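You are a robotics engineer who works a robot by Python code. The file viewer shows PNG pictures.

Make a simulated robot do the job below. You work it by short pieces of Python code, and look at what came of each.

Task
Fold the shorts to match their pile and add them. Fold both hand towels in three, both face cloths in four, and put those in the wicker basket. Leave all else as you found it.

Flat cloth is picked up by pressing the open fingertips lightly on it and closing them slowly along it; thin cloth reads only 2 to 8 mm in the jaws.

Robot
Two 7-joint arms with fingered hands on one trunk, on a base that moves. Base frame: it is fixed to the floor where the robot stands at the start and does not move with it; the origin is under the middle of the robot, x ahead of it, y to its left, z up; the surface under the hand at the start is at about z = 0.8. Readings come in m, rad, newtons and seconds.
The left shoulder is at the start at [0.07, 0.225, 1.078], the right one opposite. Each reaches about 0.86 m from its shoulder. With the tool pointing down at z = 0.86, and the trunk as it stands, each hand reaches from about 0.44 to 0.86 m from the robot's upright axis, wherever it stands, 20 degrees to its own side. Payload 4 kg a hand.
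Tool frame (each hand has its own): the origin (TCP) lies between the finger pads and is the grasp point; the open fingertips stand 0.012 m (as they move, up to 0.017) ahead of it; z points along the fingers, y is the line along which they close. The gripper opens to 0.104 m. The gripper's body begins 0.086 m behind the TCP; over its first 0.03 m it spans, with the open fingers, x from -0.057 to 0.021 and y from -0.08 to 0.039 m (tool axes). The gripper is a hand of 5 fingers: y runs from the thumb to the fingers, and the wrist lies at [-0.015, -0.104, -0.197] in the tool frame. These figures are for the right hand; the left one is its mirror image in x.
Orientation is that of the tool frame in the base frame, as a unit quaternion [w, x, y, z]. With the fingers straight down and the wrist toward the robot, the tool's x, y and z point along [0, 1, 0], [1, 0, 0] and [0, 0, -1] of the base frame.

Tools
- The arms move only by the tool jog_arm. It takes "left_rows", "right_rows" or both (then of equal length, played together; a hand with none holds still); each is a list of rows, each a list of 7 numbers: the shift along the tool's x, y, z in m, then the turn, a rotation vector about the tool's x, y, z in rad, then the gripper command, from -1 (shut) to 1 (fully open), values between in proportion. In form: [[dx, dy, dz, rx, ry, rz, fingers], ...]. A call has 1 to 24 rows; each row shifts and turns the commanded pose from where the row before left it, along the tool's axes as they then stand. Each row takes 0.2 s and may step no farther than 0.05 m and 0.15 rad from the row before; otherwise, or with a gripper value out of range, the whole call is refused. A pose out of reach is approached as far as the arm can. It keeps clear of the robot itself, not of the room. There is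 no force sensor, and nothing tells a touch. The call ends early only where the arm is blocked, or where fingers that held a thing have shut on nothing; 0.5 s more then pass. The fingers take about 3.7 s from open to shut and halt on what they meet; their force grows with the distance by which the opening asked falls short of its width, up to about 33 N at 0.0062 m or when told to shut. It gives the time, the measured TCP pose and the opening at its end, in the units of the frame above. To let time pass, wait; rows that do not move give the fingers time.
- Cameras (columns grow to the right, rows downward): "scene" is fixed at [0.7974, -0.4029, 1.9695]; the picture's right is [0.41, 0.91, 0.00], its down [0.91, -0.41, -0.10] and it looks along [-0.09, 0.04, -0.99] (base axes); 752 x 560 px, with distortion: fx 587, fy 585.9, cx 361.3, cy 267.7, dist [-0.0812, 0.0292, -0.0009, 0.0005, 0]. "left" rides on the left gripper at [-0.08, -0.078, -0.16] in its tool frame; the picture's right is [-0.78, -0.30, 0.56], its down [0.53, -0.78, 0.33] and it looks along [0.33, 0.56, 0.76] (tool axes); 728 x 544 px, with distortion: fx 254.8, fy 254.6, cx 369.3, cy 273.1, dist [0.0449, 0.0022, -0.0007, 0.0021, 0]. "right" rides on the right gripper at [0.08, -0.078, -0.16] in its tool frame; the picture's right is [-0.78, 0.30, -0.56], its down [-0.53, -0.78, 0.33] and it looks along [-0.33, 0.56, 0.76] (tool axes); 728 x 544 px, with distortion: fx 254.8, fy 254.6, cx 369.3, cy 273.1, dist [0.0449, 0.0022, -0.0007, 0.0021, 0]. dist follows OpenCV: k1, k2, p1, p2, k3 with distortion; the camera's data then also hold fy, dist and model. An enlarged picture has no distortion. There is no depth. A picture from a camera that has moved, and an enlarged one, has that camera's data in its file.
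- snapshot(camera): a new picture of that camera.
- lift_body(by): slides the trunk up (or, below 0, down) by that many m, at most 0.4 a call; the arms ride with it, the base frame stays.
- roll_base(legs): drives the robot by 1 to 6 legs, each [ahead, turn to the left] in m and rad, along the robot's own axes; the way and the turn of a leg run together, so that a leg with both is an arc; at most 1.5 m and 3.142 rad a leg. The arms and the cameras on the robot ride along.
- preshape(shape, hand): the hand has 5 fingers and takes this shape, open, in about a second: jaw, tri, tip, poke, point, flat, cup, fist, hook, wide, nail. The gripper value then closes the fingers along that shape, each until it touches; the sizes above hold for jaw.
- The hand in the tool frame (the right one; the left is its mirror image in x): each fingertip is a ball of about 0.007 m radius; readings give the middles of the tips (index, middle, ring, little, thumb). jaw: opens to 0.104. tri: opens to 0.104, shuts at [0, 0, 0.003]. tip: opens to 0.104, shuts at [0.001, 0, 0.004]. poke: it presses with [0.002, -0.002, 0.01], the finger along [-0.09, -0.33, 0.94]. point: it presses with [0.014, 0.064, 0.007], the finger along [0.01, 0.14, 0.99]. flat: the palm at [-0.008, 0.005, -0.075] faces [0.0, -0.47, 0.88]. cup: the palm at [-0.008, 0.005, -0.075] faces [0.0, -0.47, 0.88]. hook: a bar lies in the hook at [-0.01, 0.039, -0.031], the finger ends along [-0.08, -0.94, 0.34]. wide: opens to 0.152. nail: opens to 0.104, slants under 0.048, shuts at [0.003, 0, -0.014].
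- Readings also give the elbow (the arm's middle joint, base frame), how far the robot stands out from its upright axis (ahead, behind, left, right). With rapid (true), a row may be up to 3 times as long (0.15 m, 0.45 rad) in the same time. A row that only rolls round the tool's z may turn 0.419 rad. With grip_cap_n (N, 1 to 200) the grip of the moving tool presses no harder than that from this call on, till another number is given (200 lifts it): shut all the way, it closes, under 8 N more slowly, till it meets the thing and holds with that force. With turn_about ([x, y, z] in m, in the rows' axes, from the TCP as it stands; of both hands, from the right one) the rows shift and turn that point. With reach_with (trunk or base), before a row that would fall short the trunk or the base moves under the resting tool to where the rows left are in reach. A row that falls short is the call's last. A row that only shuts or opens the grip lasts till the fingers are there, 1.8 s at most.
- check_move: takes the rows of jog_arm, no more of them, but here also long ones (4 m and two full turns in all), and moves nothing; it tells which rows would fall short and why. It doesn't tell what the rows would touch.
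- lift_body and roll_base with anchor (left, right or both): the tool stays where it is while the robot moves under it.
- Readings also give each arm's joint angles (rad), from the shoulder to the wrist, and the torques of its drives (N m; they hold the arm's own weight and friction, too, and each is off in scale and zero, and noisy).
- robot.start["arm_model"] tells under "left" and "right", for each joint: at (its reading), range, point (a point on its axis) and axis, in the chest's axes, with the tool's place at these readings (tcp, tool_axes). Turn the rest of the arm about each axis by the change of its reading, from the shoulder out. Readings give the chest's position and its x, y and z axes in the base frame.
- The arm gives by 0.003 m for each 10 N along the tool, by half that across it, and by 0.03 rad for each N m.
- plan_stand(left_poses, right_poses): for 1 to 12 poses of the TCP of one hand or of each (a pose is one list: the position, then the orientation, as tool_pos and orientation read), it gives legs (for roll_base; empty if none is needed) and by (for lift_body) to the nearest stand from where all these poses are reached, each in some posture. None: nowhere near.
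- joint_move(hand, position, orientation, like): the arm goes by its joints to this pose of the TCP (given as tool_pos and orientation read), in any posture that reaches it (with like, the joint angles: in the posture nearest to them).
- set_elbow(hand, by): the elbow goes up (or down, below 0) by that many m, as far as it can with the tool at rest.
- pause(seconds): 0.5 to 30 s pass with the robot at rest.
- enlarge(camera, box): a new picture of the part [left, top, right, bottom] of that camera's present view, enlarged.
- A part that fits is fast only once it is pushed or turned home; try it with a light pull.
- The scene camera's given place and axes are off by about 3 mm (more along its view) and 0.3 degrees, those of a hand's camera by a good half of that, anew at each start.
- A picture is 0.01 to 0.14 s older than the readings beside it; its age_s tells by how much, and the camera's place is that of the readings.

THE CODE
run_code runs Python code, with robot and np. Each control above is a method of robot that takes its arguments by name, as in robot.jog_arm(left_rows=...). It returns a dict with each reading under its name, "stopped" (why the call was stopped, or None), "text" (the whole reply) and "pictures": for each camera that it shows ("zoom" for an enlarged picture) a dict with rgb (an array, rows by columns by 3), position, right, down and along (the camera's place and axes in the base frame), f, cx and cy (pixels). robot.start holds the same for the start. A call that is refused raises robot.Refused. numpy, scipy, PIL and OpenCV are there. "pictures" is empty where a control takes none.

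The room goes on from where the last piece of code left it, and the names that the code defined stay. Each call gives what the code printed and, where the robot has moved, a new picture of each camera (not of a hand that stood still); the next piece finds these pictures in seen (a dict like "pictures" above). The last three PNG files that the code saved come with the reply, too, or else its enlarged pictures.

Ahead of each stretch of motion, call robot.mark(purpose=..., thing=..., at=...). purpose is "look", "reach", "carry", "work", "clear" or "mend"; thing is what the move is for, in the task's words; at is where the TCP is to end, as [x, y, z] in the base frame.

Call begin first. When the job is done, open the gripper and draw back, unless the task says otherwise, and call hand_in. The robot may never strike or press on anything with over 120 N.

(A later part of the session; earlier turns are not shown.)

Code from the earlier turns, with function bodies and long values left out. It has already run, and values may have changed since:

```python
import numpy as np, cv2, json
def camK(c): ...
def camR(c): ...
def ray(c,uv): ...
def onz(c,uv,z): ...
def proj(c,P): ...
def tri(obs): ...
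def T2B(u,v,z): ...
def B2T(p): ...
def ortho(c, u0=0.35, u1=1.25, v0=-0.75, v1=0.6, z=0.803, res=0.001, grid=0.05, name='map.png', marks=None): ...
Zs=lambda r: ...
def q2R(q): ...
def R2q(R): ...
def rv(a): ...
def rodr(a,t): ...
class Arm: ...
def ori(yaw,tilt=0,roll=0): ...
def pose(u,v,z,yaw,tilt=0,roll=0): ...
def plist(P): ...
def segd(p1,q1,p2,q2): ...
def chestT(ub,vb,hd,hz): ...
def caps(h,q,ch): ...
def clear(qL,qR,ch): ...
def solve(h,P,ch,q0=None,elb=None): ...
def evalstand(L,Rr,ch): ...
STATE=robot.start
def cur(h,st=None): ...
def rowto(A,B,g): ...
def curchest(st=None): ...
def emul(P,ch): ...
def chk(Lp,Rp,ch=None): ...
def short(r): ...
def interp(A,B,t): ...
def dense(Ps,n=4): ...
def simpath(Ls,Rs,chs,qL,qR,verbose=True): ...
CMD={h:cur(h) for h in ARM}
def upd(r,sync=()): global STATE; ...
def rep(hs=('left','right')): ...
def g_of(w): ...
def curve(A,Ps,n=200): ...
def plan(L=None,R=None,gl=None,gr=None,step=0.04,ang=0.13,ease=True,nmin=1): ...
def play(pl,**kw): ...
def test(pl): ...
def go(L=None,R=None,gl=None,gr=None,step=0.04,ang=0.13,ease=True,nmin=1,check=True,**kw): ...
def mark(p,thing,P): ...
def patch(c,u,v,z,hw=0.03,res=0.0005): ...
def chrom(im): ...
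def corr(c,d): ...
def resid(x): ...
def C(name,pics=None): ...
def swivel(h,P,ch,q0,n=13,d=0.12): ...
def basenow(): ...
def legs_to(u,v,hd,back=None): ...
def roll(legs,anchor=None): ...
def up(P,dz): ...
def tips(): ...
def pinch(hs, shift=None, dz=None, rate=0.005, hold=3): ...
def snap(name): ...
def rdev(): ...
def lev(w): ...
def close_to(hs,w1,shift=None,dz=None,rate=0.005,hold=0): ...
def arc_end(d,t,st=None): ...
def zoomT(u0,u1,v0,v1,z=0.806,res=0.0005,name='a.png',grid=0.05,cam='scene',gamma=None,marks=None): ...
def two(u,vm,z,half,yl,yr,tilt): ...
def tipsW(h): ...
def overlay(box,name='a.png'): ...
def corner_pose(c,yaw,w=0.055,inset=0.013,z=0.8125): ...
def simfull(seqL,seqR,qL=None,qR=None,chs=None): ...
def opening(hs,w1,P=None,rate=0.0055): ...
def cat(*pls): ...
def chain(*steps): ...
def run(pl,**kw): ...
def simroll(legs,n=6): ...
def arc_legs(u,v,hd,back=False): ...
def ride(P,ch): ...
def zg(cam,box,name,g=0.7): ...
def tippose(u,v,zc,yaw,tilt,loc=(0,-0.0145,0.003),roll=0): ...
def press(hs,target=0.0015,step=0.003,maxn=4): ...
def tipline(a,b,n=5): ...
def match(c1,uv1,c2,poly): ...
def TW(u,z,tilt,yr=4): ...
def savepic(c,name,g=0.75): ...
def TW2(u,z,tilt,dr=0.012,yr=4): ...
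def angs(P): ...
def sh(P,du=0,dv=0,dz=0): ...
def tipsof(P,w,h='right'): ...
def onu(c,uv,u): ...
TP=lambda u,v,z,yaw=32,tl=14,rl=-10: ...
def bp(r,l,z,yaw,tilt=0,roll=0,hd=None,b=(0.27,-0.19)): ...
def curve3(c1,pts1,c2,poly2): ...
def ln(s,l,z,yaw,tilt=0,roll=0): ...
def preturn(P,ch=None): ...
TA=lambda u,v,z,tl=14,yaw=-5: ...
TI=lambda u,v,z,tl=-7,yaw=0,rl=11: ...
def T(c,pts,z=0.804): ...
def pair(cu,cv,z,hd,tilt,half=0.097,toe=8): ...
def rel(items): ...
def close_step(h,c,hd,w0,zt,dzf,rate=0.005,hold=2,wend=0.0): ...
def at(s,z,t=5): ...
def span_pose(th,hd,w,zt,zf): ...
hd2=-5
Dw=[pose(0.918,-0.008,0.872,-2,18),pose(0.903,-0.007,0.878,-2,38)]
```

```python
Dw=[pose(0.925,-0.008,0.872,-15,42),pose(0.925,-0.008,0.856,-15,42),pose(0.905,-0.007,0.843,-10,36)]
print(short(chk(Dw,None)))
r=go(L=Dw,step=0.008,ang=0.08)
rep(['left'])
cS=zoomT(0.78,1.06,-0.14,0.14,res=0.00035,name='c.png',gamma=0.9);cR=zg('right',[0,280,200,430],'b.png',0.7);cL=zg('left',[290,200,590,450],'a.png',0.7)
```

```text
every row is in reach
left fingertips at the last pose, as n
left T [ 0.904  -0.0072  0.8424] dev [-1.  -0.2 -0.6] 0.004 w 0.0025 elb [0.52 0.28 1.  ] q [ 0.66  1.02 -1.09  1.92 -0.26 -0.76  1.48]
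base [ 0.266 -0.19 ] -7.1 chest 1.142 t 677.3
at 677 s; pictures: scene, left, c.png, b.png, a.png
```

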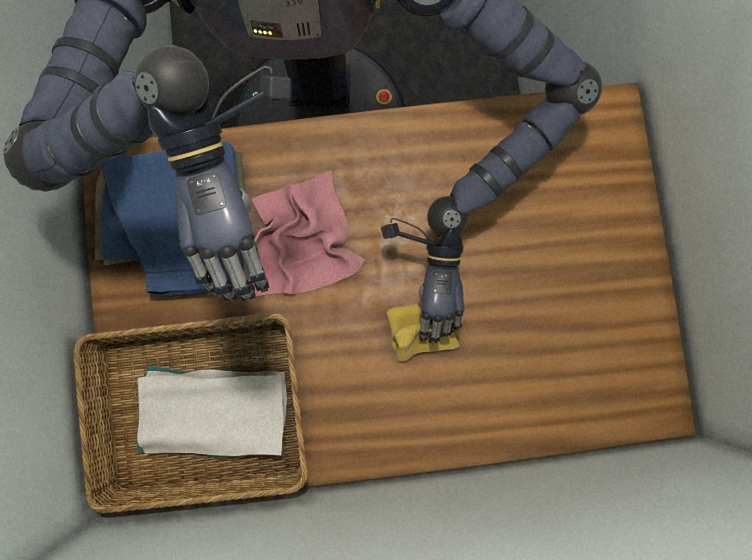

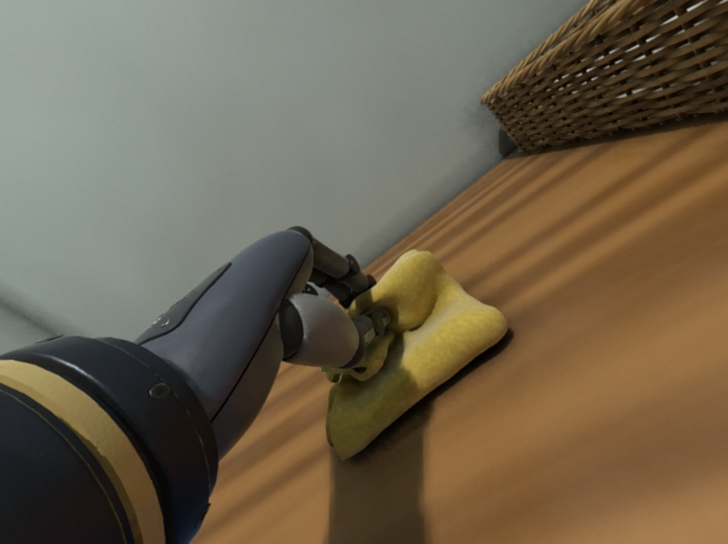

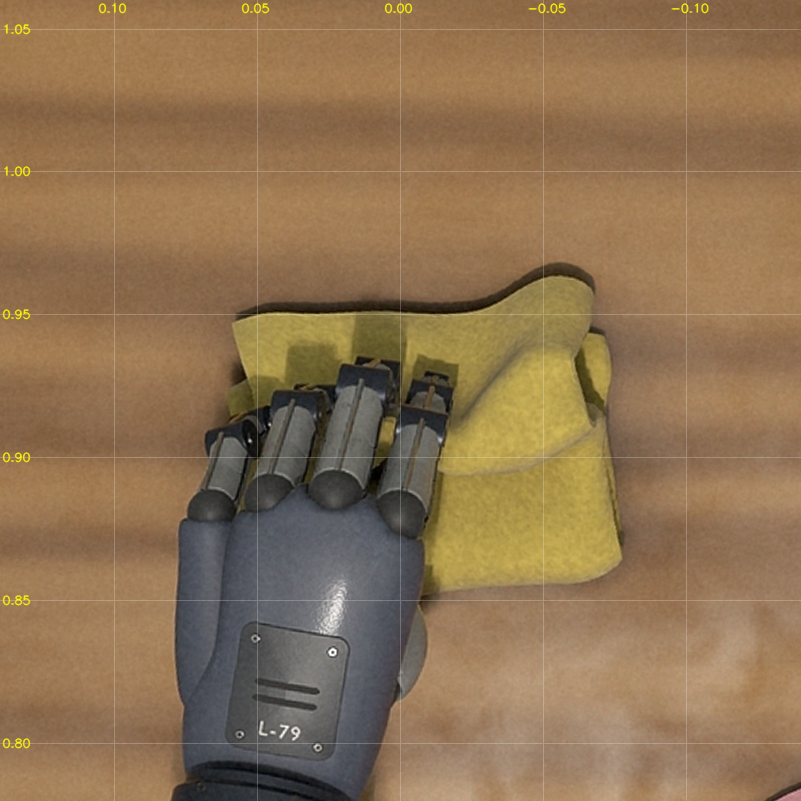

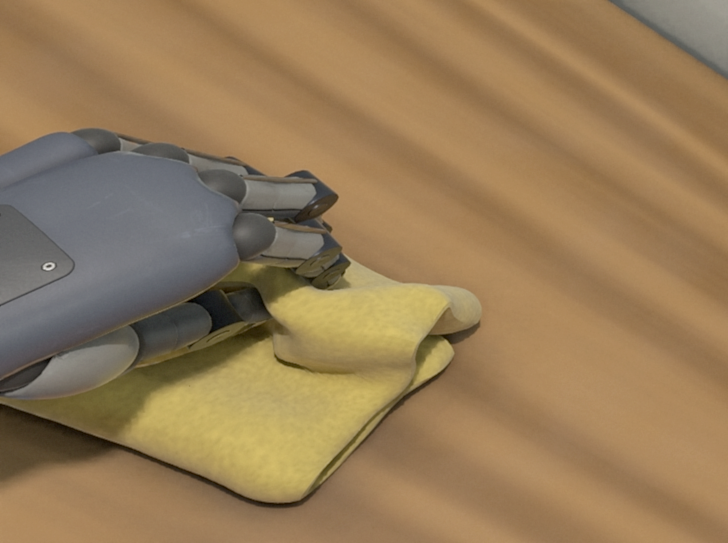

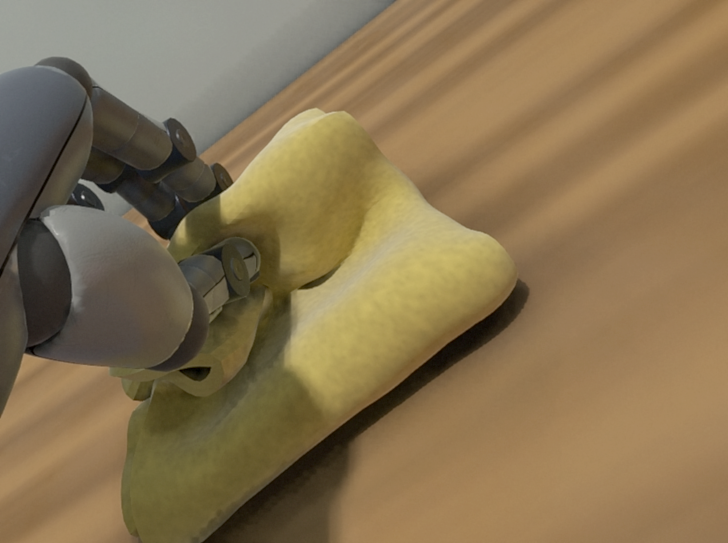

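```python
O1=pose(0.888,-0.005,0.845,-8,14);O2=pose(0.875,0.0,0.90,-8,14);O3=pose(0.79,0.03,0.92,-6,22)
mark('clear','yellow face cloth',O3)
r=run(chain(lambda:opening(['left'],0.06,{'left':O1}),lambda:plan(L=[O2,O3],step=[0.015,0.03])))
rep(['left'])
cL=zg('left',[320,150,560,360],'a.png',0.7);cR=zg('right',[0,280,200,430],'b.png',0.7)
cS=zoomT(0.74,1.02,-0.14,0.14,res=0.00035,name='c.png',gamma=0.9)
```

```text
left T [0.7888 0.0294 0.9192] dev [-1.2 -0.6 -0.8] 0.004 w 0.0591 elb [0.47 0.33 1.09] q [ 0.85  1.37 -1.12  2.39  0.3  -1.06  1.34]
base [ 0.266 -0.19 ] -7.1 chest 1.141 t 681.5
at 681 s; pictures: scene, left, a.png, b.png, c.png
```

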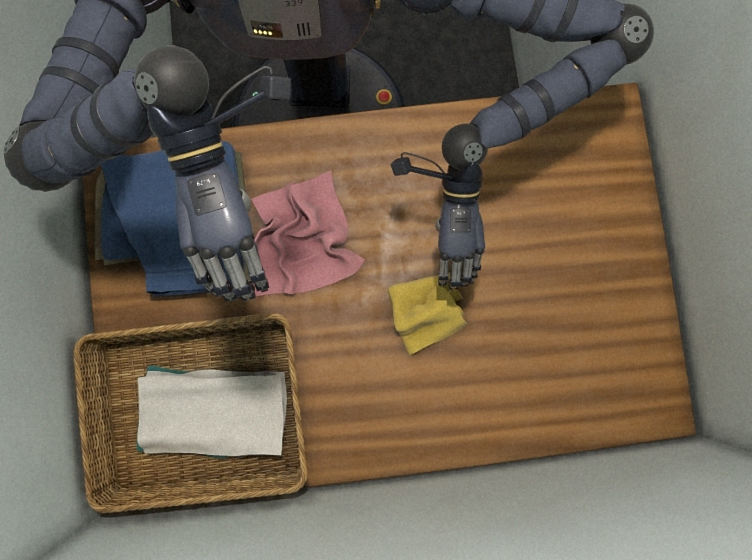

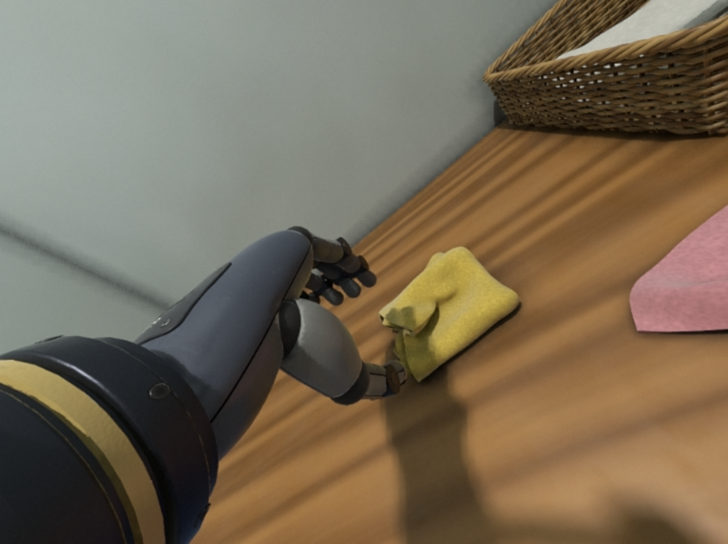

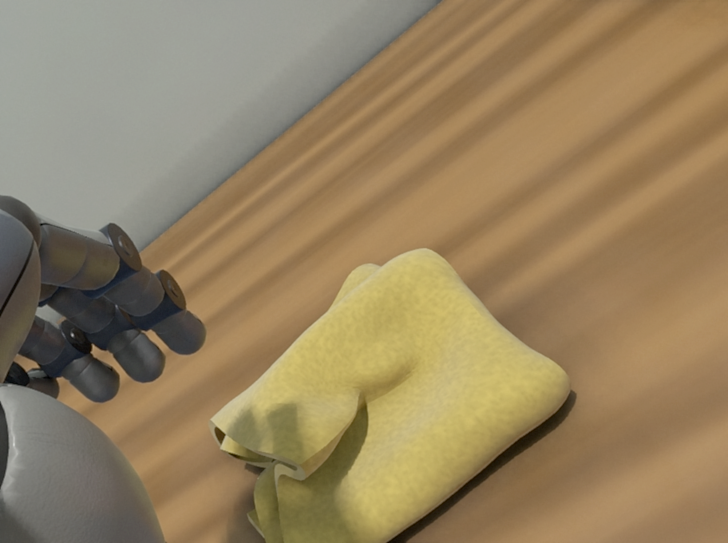

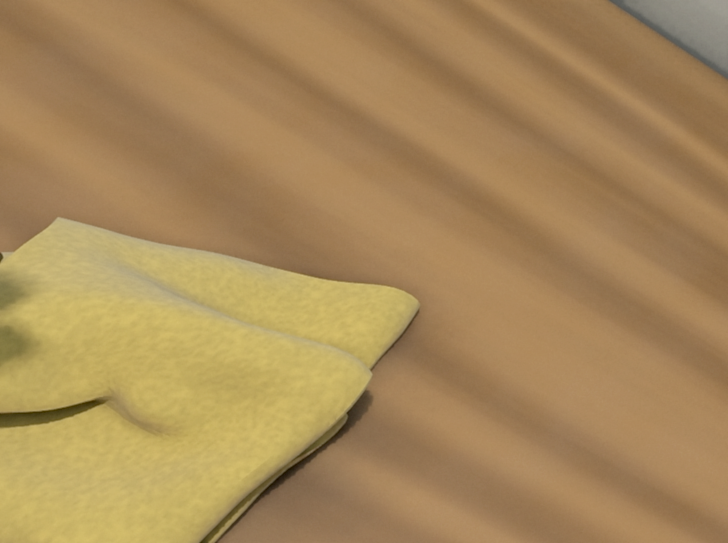

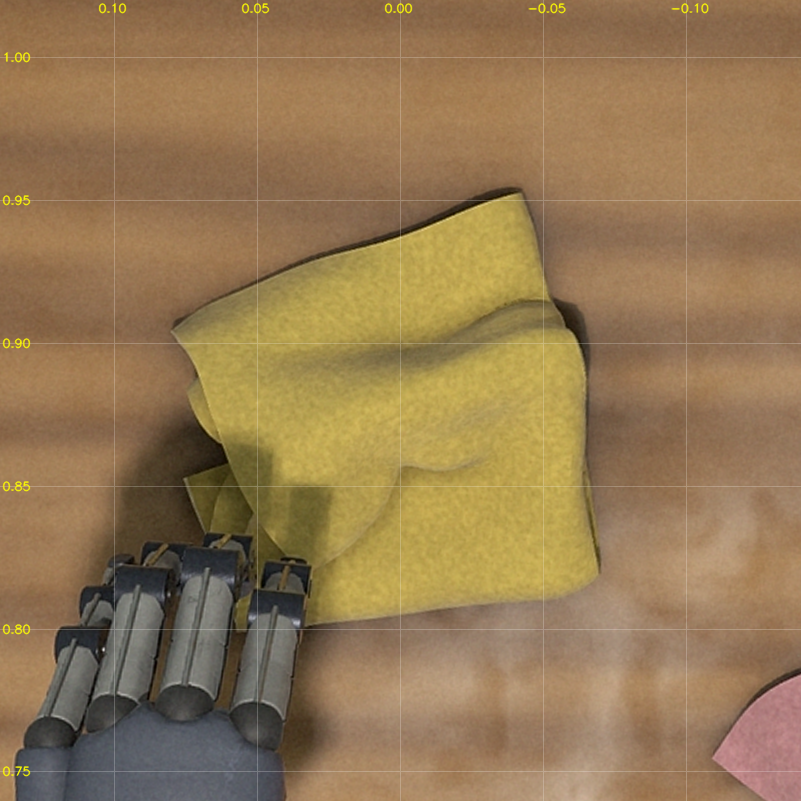

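```python
def fspan(fp,hd,w,zt,zf):
    s=w+0.015;t=np.degrees(np.arcsin((zf-zt+0.001)/s));return tippose(fp[0],fp[1],zf,hd,t,loc=(0,w/2+.007,.004))
F0=fspan((0.912,0.015),4,0.095,0.842,0.8125);F1=fspan((1.01,0.015),0,0.085,0.835,0.812)
print(short(chk([up(F0,0.04),F0,F1],None)));simfull([up(F0,0.04),F0,F1],[CMD['right']]*3);print(tipsof(F0,0.095,'left'))
mark('mend','yellow face cloth',F1)
r=go(L=[up(F0,0.04),F0],gl=[g_of(0.095)]*2,step=[0.03,0.012])
print(press(['left'],0.0012,step=0.0015),B2T(CMD['left'][0]-F0[0]))
P=cur('left');print([B2T(P[0]+P[1]@np.array(t)).round(4).tolist() for t in STATE['left_fingertips']])
dz=(CMD['left'][0]-F0[0])[2]
r=go(L=[up(fspan((1.01,0.015),0,0.095,0.838,0.8125),dz)],step=0.035)
rep(['left'])
cL=zg('left',[260,200,640,540],'a.png',0.7);cR=zg('right',[0,270,220,440],'b.png',0.7)
cS=zoomT(0.76,1.08,-0.16,0.16,res=0.0004,name='c.png',gamma=0.9)
```

```text
every row is in reach
left fingertips at the last pose, as n
0 err 0.0 arm/wall/body [0.33 0.1  0.24] eL [0.47 0.33 1.09] eR [ 0.61 -0.54  1.2 ] [ 0.9  1.4 -1.1  2.4  0.3 -1.1  1.3] [ 1.7  0.3 -0.9  1.8  0.8 -1.7  0.9]
1 err 0.0 arm/wall/body [0.27 0.1  0.25] eL [0.59 0.24 1.05] eR [ 0.61 -0.54  1.2 ] [ 1.1  0.9 -1.1  1.7  1.  -1.5  0.9] [ 1.7  0.3 -0.9  1.8  0.8 -1.7  0.9]
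2 err 0.0 arm/wall/body [0.28 0.1  0.25] eL [0.59 0.24 1.04] eR [ 0.61 -0.54  1.2 ] [ 1.1  0.9 -1.2  1.7  1.  -1.4  0.9] [ 1.7  0.3 -0.9  1.8  0.8 -1.7  0.9]
3 err 0.0 arm/wall/body [0.3  0.1  0.25] eL [0.63 0.18 1.04] eR [ 0.61 -0.54  1.2 ] [ 1.2  0.7 -1.2  1.2  1.  -1.2  0.6] [ 1.7  0.3 -0.9  1.8  0.8 -1.7  0.9]
{'thumb': [0.806, 0.008, 0.842], 'index': [0.912, 0.009, 0.812], 'mid': [0.911, 0.026, 0.812], 'ring': [0.912, 0.043, 0.816], 'cam': [0.832, -0.071, 1.005], 'wrist': [0.81, 0.023, 1.048]}
{'left': np.float64(0.0018)} [0.00000000e+00 0.00000000e+00 1.11022302e-16]
[[0.9116, 0.0092, 0.8139], [0.9097, 0.0256, 0.8151], [0.9111, 0.0422, 0.8177], [0.9125, 0.0573, 0.8355], [0.8062, 0.0075, 0.8436]]
left T [0.9567 0.0145 0.8306] dev [-1.  -0.5  2.1] 0.007 w 0.0932 elb [0.63 0.19 1.04] q [ 1.17  0.7  -1.17  1.24  0.99 -1.24  0.65]
base [ 0.266 -0.19 ] -7.1 chest 1.141 t 685.2
at 685 s; pictures: scene, left, a.png, b.png, c.png
```

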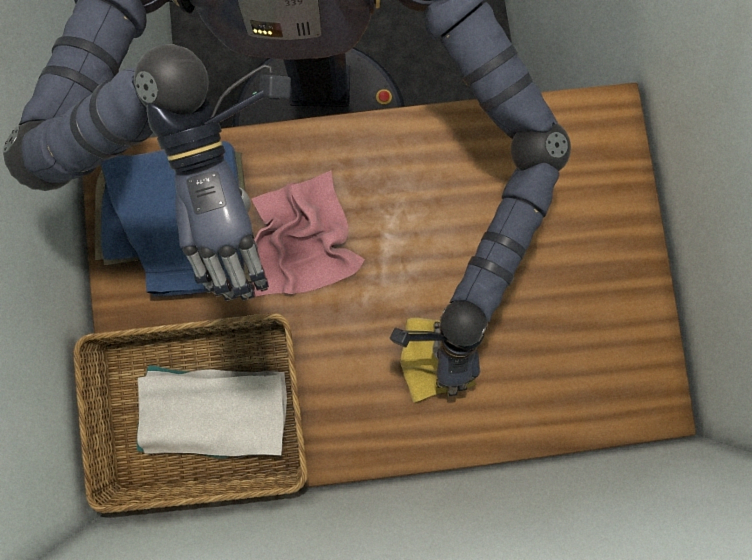

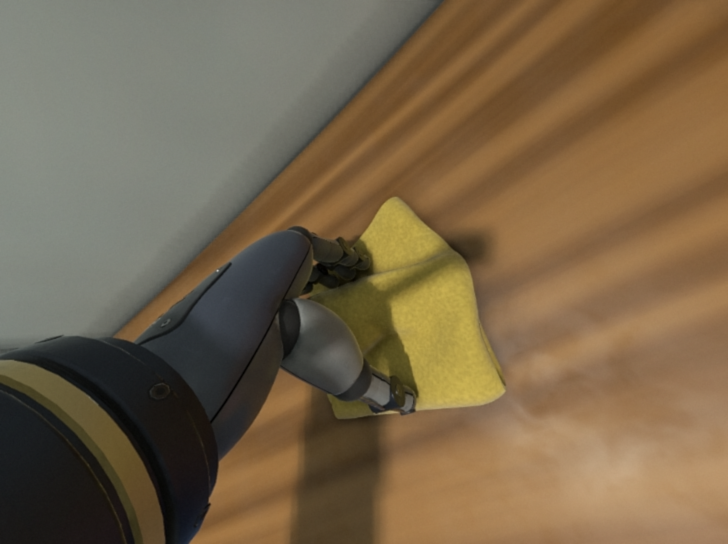

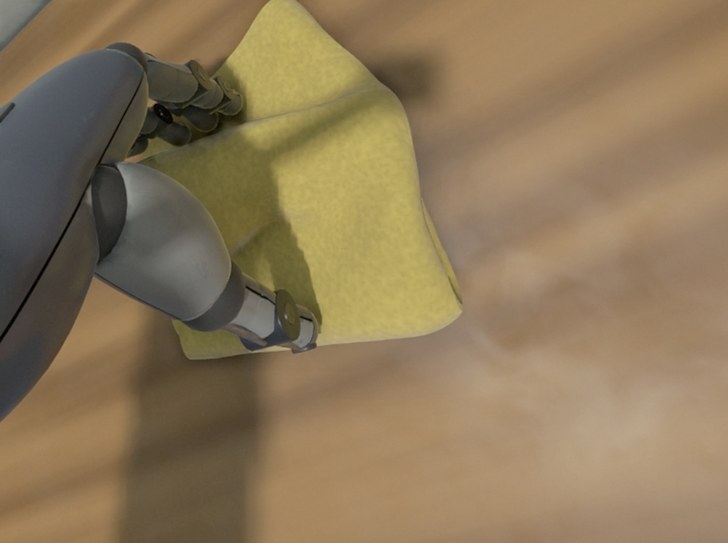

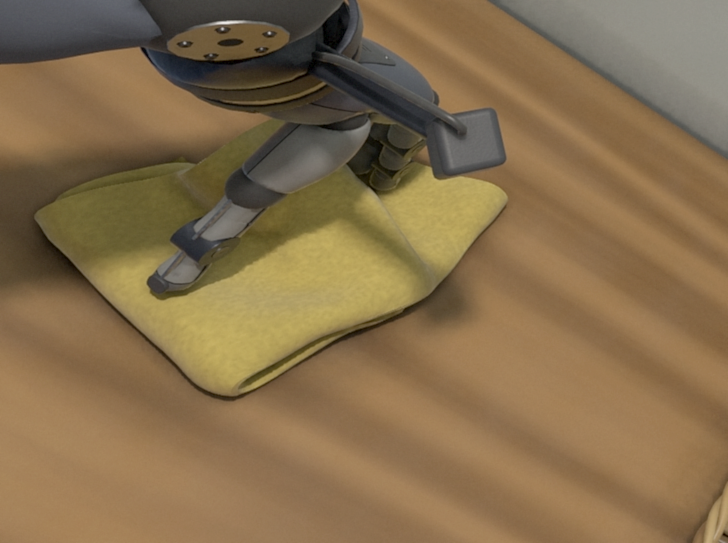

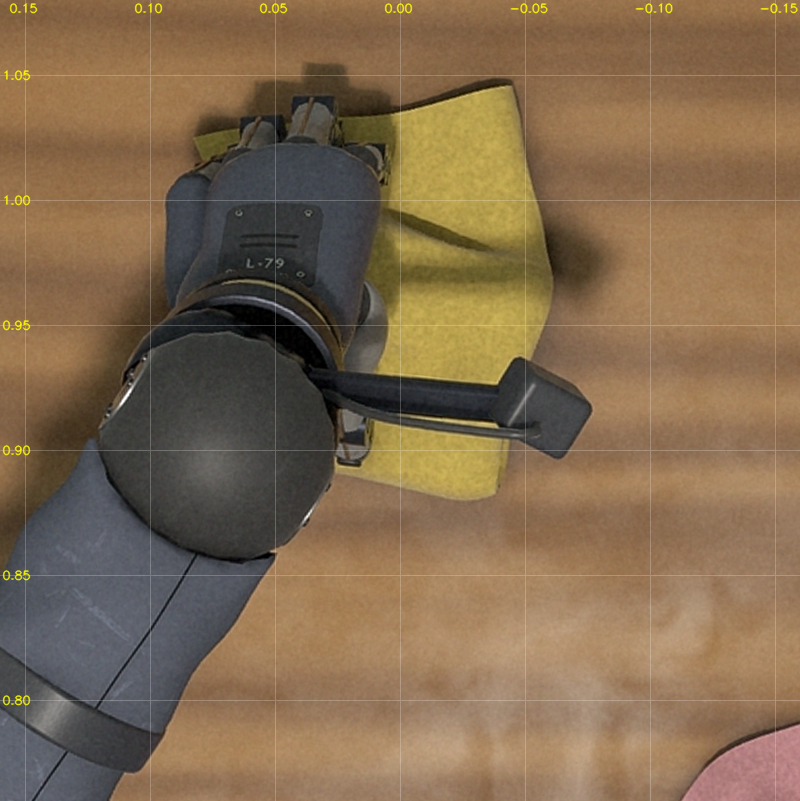

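```python
w=0.095
A0=span_pose((0.905,0.015),0,w,0.819,0.826);A1=span_pose((0.735,0.03),0,w,0.8185,0.834)
print(short(chk([A0,A1],None)));simfull([A0,A1],[CMD['right']]*2)
mark('mend','yellow face cloth',A1)
r=go(L=[A0],step=0.008,ang=0.08)
print(press(['left'],0.001,step=0.0015),B2T(CMD['left'][0]-A0[0]));dz=(CMD['left'][0]-A0[0])[2]
r=go(L=[up(A1,dz)],step=0.03)
rep(['left'])
cL=zg('left',[260,160,640,480],'a.png',0.7)
cS=zoomT(0.66,0.98,-0.14,0.18,res=0.0004,name='c.png',gamma=0.9)
```

```text
every row is in reach
left fingertips at the last pose, as n
0 err 0.0 arm/wall/body [0.32 0.1  0.25] eL [0.63 0.19 1.04] eR [ 0.61 -0.54  1.2 ] [ 1.2  0.7 -1.2  1.2  1.  -1.2  0.6] [ 1.7  0.3 -0.9  1.8  0.8 -1.7  0.9]
1 err 0.0 arm/wall/body [0.32 0.1  0.25] eL [0.6  0.23 1.03] eR [ 0.61 -0.54  1.2 ] [ 1.1  0.8 -1.2  1.5  0.7 -1.   0.9] [ 1.7  0.3 -0.9  1.8  0.8 -1.7  0.9]
2 err 0.0 arm/wall/body [0.33 0.1  0.25] eL [0.5  0.31 1.05] eR [ 0.61 -0.54  1.2 ] [ 0.8  1.2 -1.2  2.2  0.4 -1.2  1.3] [ 1.7  0.3 -0.9  1.8  0.8 -1.7  0.9]
{'left': np.float64(0.0011)} [ 0.     0.    -0.003]
left T [0.7885 0.0306 0.826 ] dev [-0.9  0.6 -0.8] 0.003 w 0.095 elb [0.5  0.31 1.05] q [ 0.78  1.2  -1.17  2.21  0.37 -1.15  1.32]
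base [ 0.266 -0.19 ] -7.1 chest 1.143 t 689.6
at 690 s; pictures: scene, left, a.png, c.png
```

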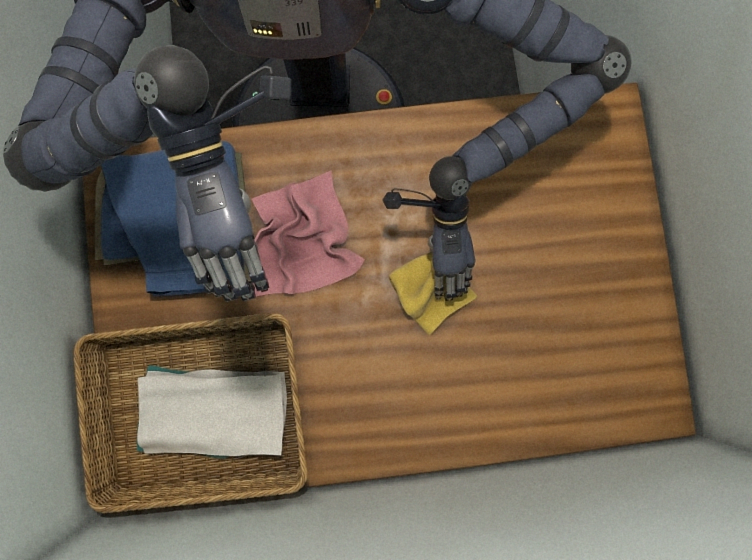

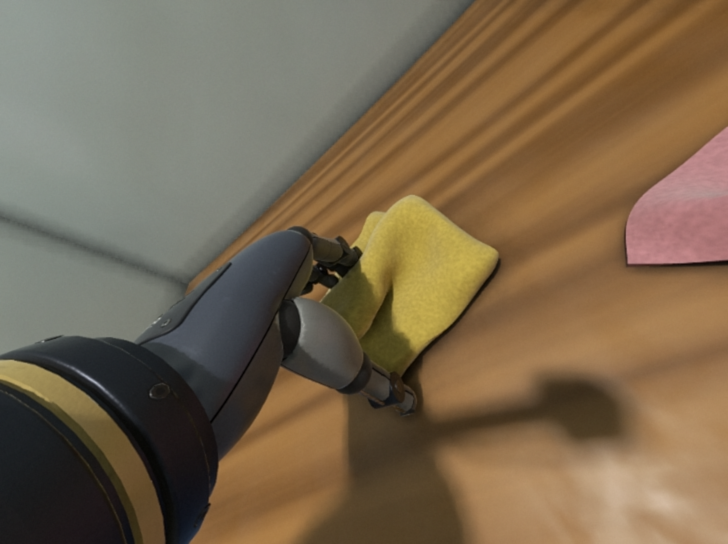

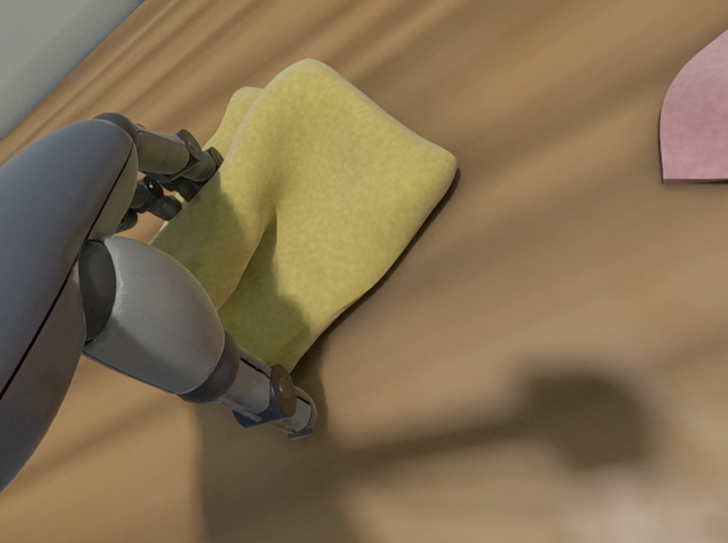

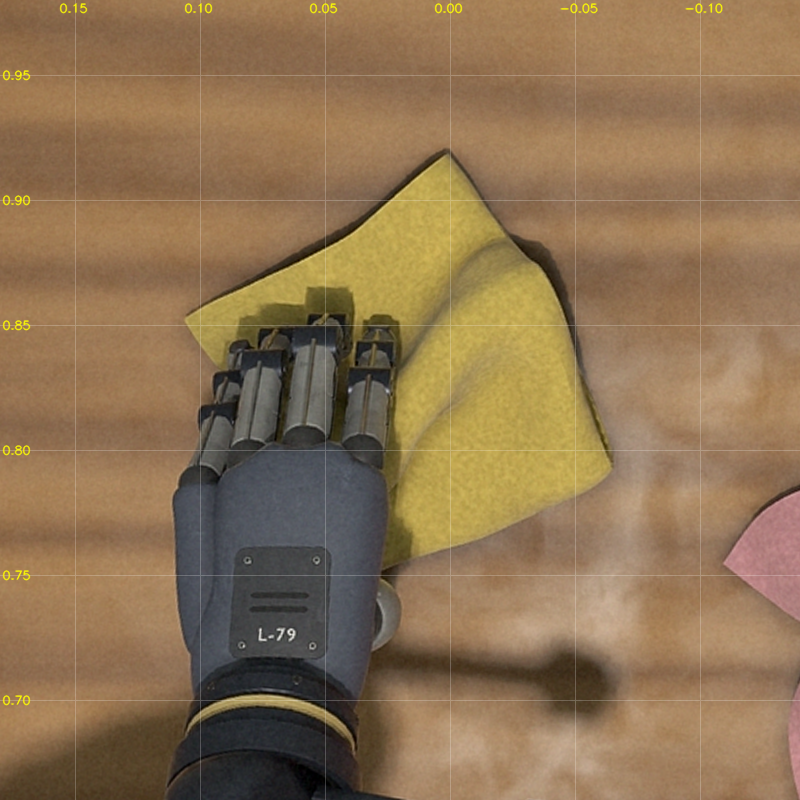

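```python
F0=fspan((0.881,0.020),18,0.095,0.852,0.8125);F1=fspan((1.03,0.105),18,0.095,0.845,0.8125)
Lw=[up(CMD['left'],0.03),up(F0,0.03),F0]
print(short(chk(Lw+[F1],None)));simfull(Lw+[F1],[CMD['right']]*4);print(tipsof(F0,0.095,'left'))
mark('mend','yellow face cloth',F1)
r=go(L=Lw,step=[0.02,0.025,0.012])
print(press(['left'],0.0012,step=0.0015),B2T(CMD['left'][0]-F0[0]))
P=cur('left');print([B2T(P[0]+P[1]@np.array(t)).round(4).tolist() for t in STATE['left_fingertips']])
dz=(CMD['left'][0]-F0[0])[2]
r=go(L=[up(F1,dz)],step=0.04)
rep(['left'])
cL=zg('left',[260,200,640,540],'a.png',0.7);cR=zg('right',[0,230,220,440],'b.png',0.7)
cS=zoomT(0.74,1.10,-0.14,0.22,res=0.00045,name='c.png',gamma=0.9)
```

```text
every row is in reach
left fingertips at the last pose, as n
0 err 0.0 arm/wall/body [0.34 0.1  0.25] eL [0.5  0.31 1.05] eR [ 0.61 -0.54  1.2 ] [ 0.8  1.2 -1.2  2.2  0.4 -1.2  1.3] [ 1.7  0.3 -0.9  1.8  0.8 -1.7  0.9]
1 err 0.0 arm/wall/body [0.33 0.1  0.25] eL [0.5  0.31 1.06] eR [ 0.61 -0.54  1.2 ] [ 0.8  1.2 -1.1  2.2  0.5 -1.2  1.3] [ 1.7  0.3 -0.9  1.8  0.8 -1.7  0.9]
2 err 0.0 arm/wall/body [0.27 0.1  0.25] eL [0.6  0.24 1.04] eR [ 0.61 -0.54  1.2 ] [ 1.1  0.9 -1.1  1.7  1.  -1.6  1.2] [ 1.7  0.3 -0.9  1.8  0.8 -1.7  0.9]
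3 err 0.0 arm/wall/body [0.27 0.1  0.25] eL [0.59 0.24 1.03] eR [ 0.61 -0.54  1.2 ] [ 1.   0.9 -1.1  1.7  1.  -1.6  1.2] [ 1.7  0.3 -0.9  1.8  0.8 -1.7  0.9]
4 err 0.0 arm/wall/body [0.31 0.1  0.25] eL [0.64 0.18 1.05] eR [ 0.61 -0.54  1.2 ] [ 1.2  0.7 -1.1  1.   1.  -1.3  0.7] [ 1.7  0.3 -0.9  1.8  0.8 -1.7  0.9]
{'thumb': [0.783, -0.012, 0.852], 'index': [0.883, 0.014, 0.812], 'mid': [0.878, 0.03, 0.812], 'ring': [0.875, 0.047, 0.816], 'cam': [0.842, -0.077, 1.013], 'wrist': [0.802, 0.01, 1.056]}
{'left': np.float64(0.0013)} [ 0.         0.        -0.0009786]
[[0.8829, 0.0141, 0.8129], [0.8774, 0.0307, 0.8132], [0.8751, 0.0459, 0.8161], [0.8733, 0.0621, 0.8336], [0.7839, -0.0114, 0.8521]]
left T [0.9798 0.0887 0.8326] dev [-1.6 -0.5  1.6] 0.006 w 0.0964 elb [0.64 0.18 1.05] q [ 1.19  0.67 -1.09  1.    0.96 -1.32  0.7 ]
base [ 0.266 -0.19 ] -7.1 chest 1.142 t 694.5
at 694 s; pictures: scene, left, a.png, b.png, c.png
```

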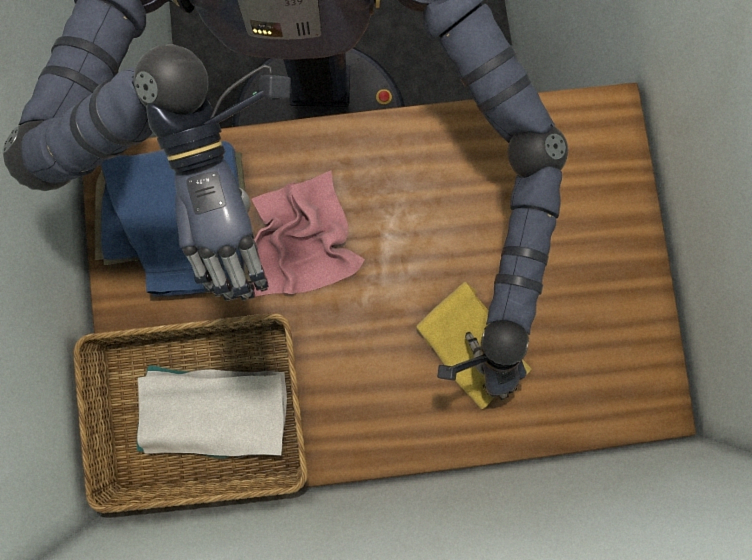

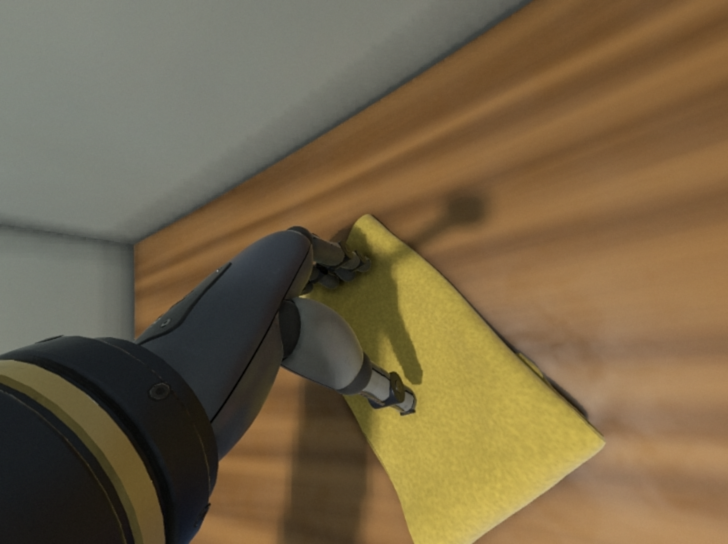

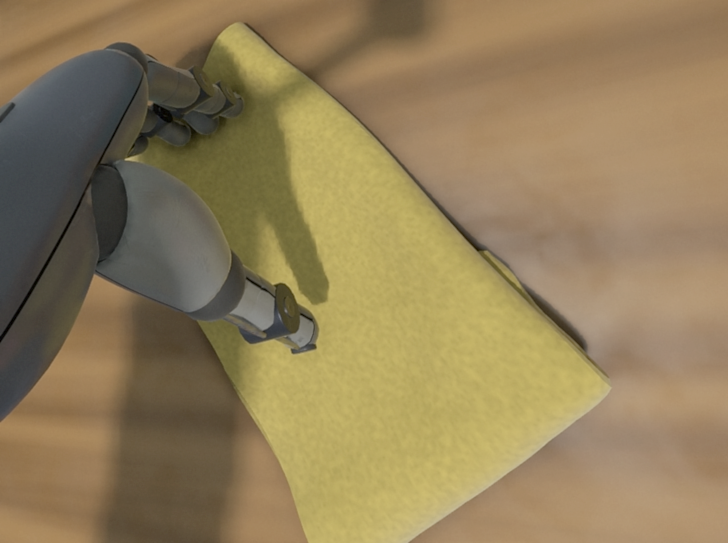

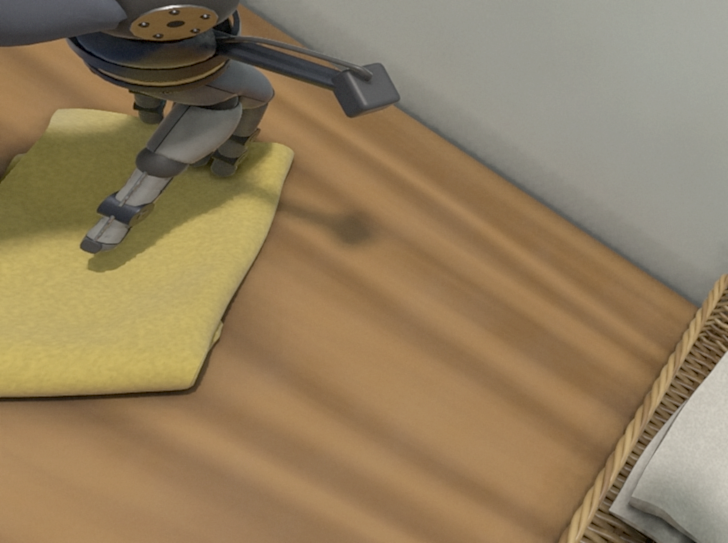

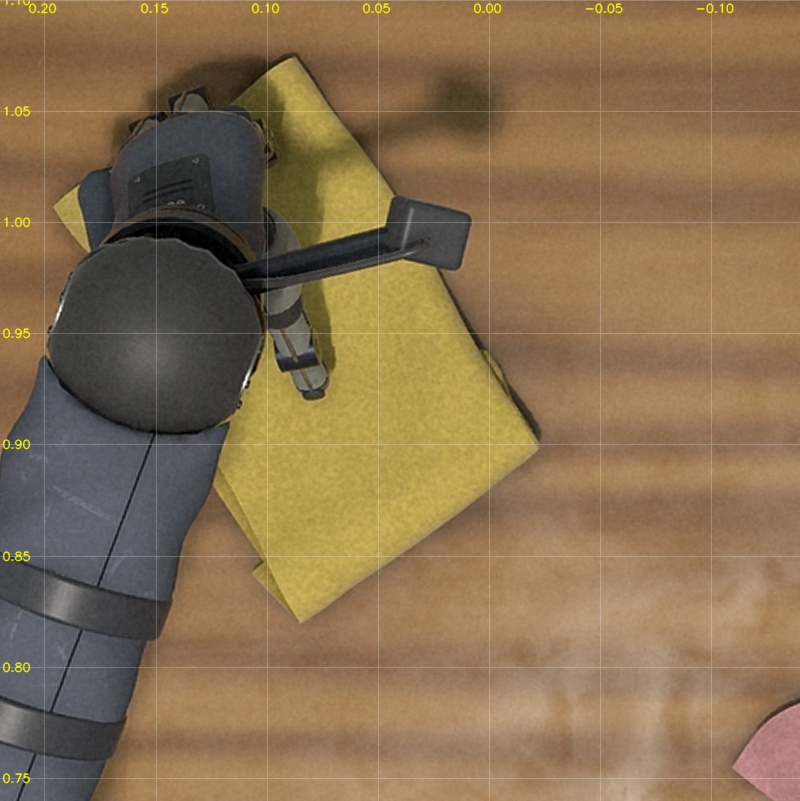

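```python
w=0.07
P=CMD['left'];fp=B2T(P[0]+P[1]@np.array([0,0.095/2+.007,.004]));print(fp)
X1=fspan(fp[:2],27,w,0.8112,0.8115)
print(B2T(X1[0]),np.degrees(np.arcsin(X1[1][2,1])),tipsof(X1,w,'left'))
Gw=[pose(0.97,0.095,0.88,24,6),pose(0.90,0.08,0.99,10,8),pose(0.76,0.05,1.02,-15,4)]
hd2=-20;f=np.array([np.cos(np.radians(hd2)),np.sin(np.radians(hd2))]);cF=np.array([0.95,-0.025])
Dw=[at(-0.225,0.985,2),at(-0.14,0.945,0),at(-0.06,0.885,0),at(-0.015,0.84,1),at(0,0.822,2)]
print(short(chk([X1]+Gw+Dw,None)));simfull([X1]+Gw+Dw,[CMD['right']]*9)
mark('reach','yellow face cloth',X1)
r=go(L=[X1],gl=g_of(w),step=0.008,ang=0.09,grip_cap_n=12)
print(press(['left'],0.002,step=0.0015))
P=cur('left');print([B2T(P[0]+P[1]@np.array(t)).round(4).tolist() for t in STATE['left_fingertips']])
```

```text
[1.03      0.105     0.8115214]
[0.99252759 0.08590686 0.81485718] 0.8763225582574263 {'thumb': [0.954, 0.066, 0.811], 'index': [1.033, 0.1, 0.812], 'mid': [1.025, 0.115, 0.812], 'ring': [1.018, 0.13, 0.816], 'cam': [0.957, -0.022, 0.974], 'wrist': [0.89, 0.051, 1.01]}
every row is in reach
left fingertips at the last pose, as n
0 err 0.0 arm/wall/body [0.34 0.1  0.25] eL [0.64 0.18 1.05] eR [ 0.61 -0.54  1.2 ] [ 1.2  0.7 -1.1  1.   1.  -1.3  0.7] [ 1.7  0.3 -0.9  1.8  0.8 -1.7  0.9]
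1 err 0.0 arm/wall/body [0.34 0.1  0.25] eL [0.62 0.2  1.03] eR [ 0.61 -0.54  1.2 ] [ 1.1  0.7 -1.2  1.2  0.6 -1.2  1.2] [ 1.7  0.3 -0.9  1.8  0.8 -1.7  0.9]
2 err 0.0 arm/wall/body [0.32 0.1  0.25] eL [0.6  0.24 1.05] eR [ 0.61 -0.54  1.2 ] [ 1.1  0.9 -1.1  1.5  0.6 -1.3  1.2] [ 1.7  0.3 -0.9  1.8  0.8 -1.7  0.9]
3 err 0.0 arm/wall/body [0.24 0.1  0.25] eL [0.56 0.29 1.09] eR [ 0.61 -0.54  1.2 ] [ 1.2  1.1 -1.   1.9  0.8 -1.4  1. ] [ 1.7  0.3 -0.9  1.8  0.8 -1.7  0.9]
4 err 0.0 arm/wall/body [0.23 0.1  0.25] eL [0.47 0.34 1.13] eR [ 0.61 -0.54  1.2 ] [ 1.2  1.4 -0.9  2.3  1.2 -1.3  0.7] [ 1.7  0.3 -0.9  1.8  0.8 -1.7  0.9]
5 err 0.0 arm/wall/body [0.24 0.1  0.25] eL [0.45 0.34 1.13] eR [ 0.61 -0.54  1.2 ] [ 1.1  1.5 -1.   2.3  1.2 -1.2  0.7] [ 1.7  0.3 -0.9  1.8  0.8 -1.7  0.9]
6 err 0.0 arm/wall/body [0.26 0.1  0.25] eL [0.53 0.31 1.09] eR [ 0.61 -0.54  1.2 ] [ 1.1  1.2 -1.1  2.1  1.1 -1.2  0.6] [ 1.7  0.3 -0.9  1.8  0.8 -1.7  0.9]
7 err 0.0 arm/wall/body [0.27 0.1  0.25] eL [0.58 0.26 1.06] eR [ 0.61 -0.54  1.2 ] [ 1.1  1.  -1.1  1.7  1.  -1.1  0.5] [ 1.7  0.3 -0.9  1.8  0.8 -1.7  0.9]
8 err 0.0 arm/wall/body [0.29 0.1  0.25] eL [0.6  0.23 1.04] eR [ 0.61 -0.54  1.2 ] [ 1.1  0.8 -1.2  1.5  0.9 -1.   0.5] [ 1.7  0.3 -0.9  1.8  0.8 -1.7  0.9]
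9 err 0.0 arm/wall/body [0.31 0.1  0.25] eL [0.61 0.22 1.03] eR [ 0.61 -0.54  1.2 ] [ 1.1  0.8 -1.2  1.5  0.9 -0.9  0.5] [ 1.7  0.3 -0.9  1.8  0.8 -1.7  0.9]
{'left': np.float64(0.0025)}
[[1.0285, 0.0978, 0.8139], [1.0189, 0.1117, 0.8144], [1.0113, 0.1259, 0.8185], [1.0049, 0.1398, 0.83], [0.9624, 0.0703, 0.814]]
at 696 s; pictures: scene, left
```

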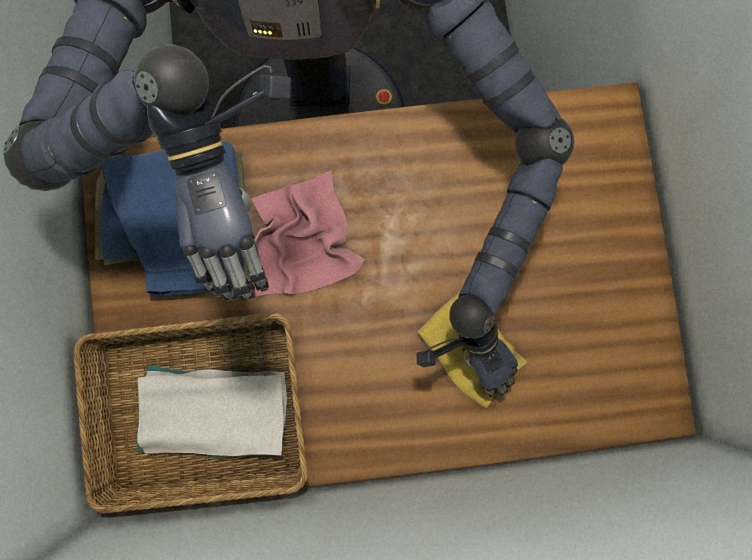

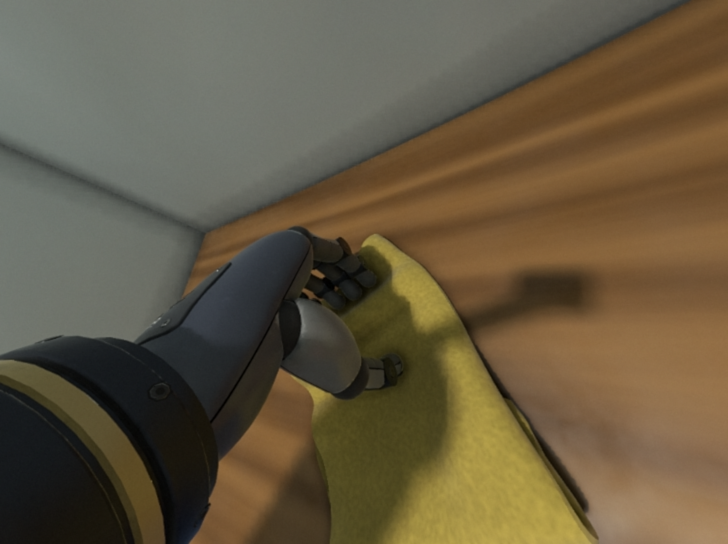

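```python
print(STATE['left_grip_width'])
r=play({'left':[(CMD['left'],g_of(0.074))]*4})
print(STATE['left_grip_width'])
mark('work','yellow face cloth',X1)
r=close_to(['left'],0.0,hold=3)
rep(['left']);tips()
cL=zg('left',[280,200,560,410],'b.png',0.7)
```

```text
0.0587
0.0531
left T [0.9921 0.0859 0.8171] dev [-0.4 -0.   2.2] 0.009 w 0.0173 elb [0.62 0.21 1.03] q [ 1.09  0.75 -1.18  1.29  0.56 -1.21  1.22]
base [ 0.266 -0.19 ] -7.1 chest 1.141 t 702.4
left [[-0.0049, 0.0162, 0.0045], [0.0111, 0.015, 0.0024], [0.0273, 0.0133, 0.0014], [-0.0016, -0.0075, 0.0007]] [9.83, 2.85, 5.31, 2.39, 0.02, -0.01, -0.11]
right [[0.0057, 0.0272, 0.0038], [-0.011, 0.0273, 0.0043], [-0.0268, 0.0288, 0.0006], [-0.0003, -0.0281, 0.0025]] [10.43, 0.41, 4.74, -0.4, -1.11, 0.82, -0.1]
at 702 s; pictures: scene, left, b.png
```

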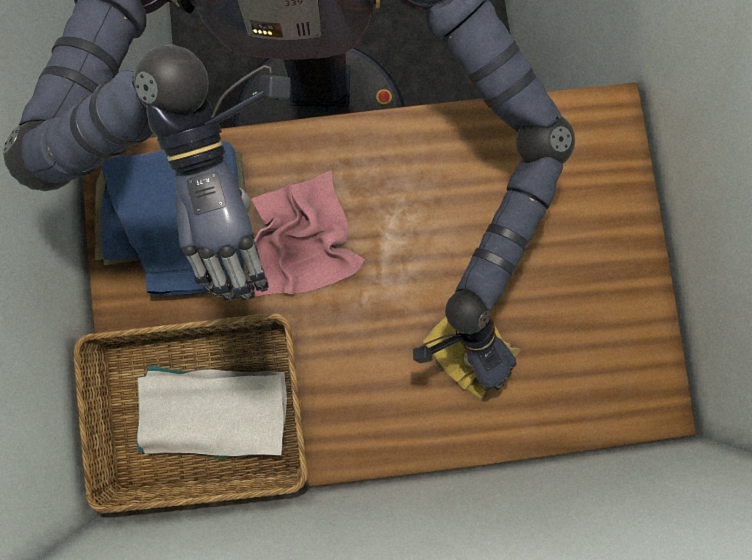

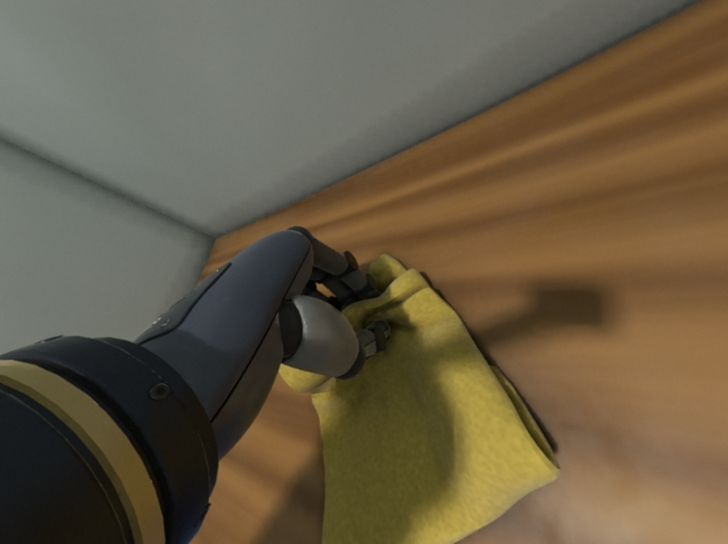

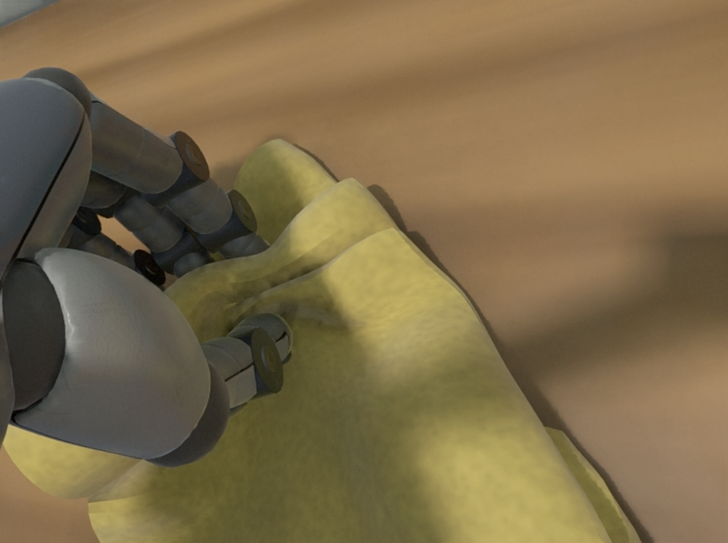

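```python
mark('mend','yellow face cloth',Dw[-1])
r=go(L=Gw,step=[0.02,0.035,0.04])
rep(['left']);tips()
cL=zg('left',[290,230,590,480],'a.png',0.7)
```

```text
left T [0.7588 0.0492 1.0191] dev [-1.2 -0.8 -0.9] 0.002 w 0.014 elb [0.47 0.34 1.13] q [ 1.23  1.41 -0.95  2.29  1.24 -1.28  0.75]
base [ 0.266 -0.19 ] -7.1 chest 1.143 t 705.6
left [[-0.0049, 0.0162, 0.0045], [0.0114, 0.0143, 0.0032], [0.0268, 0.0103, 0.0016], [-0.003, -0.0067, 0.001]] [5.48, 2.93, 7.7, -1.0, -0.23, 0.56, -0.08]
right [[0.0057, 0.0272, 0.0038], [-0.011, 0.0273, 0.0043], [-0.0268, 0.0288, 0.0006], [-0.0003, -0.0281, 0.0025]] [10.87, -0.12, 4.93, -0.48, -1.14, 0.8, -0.1]
at 706 s; pictures: scene, left, a.png
```

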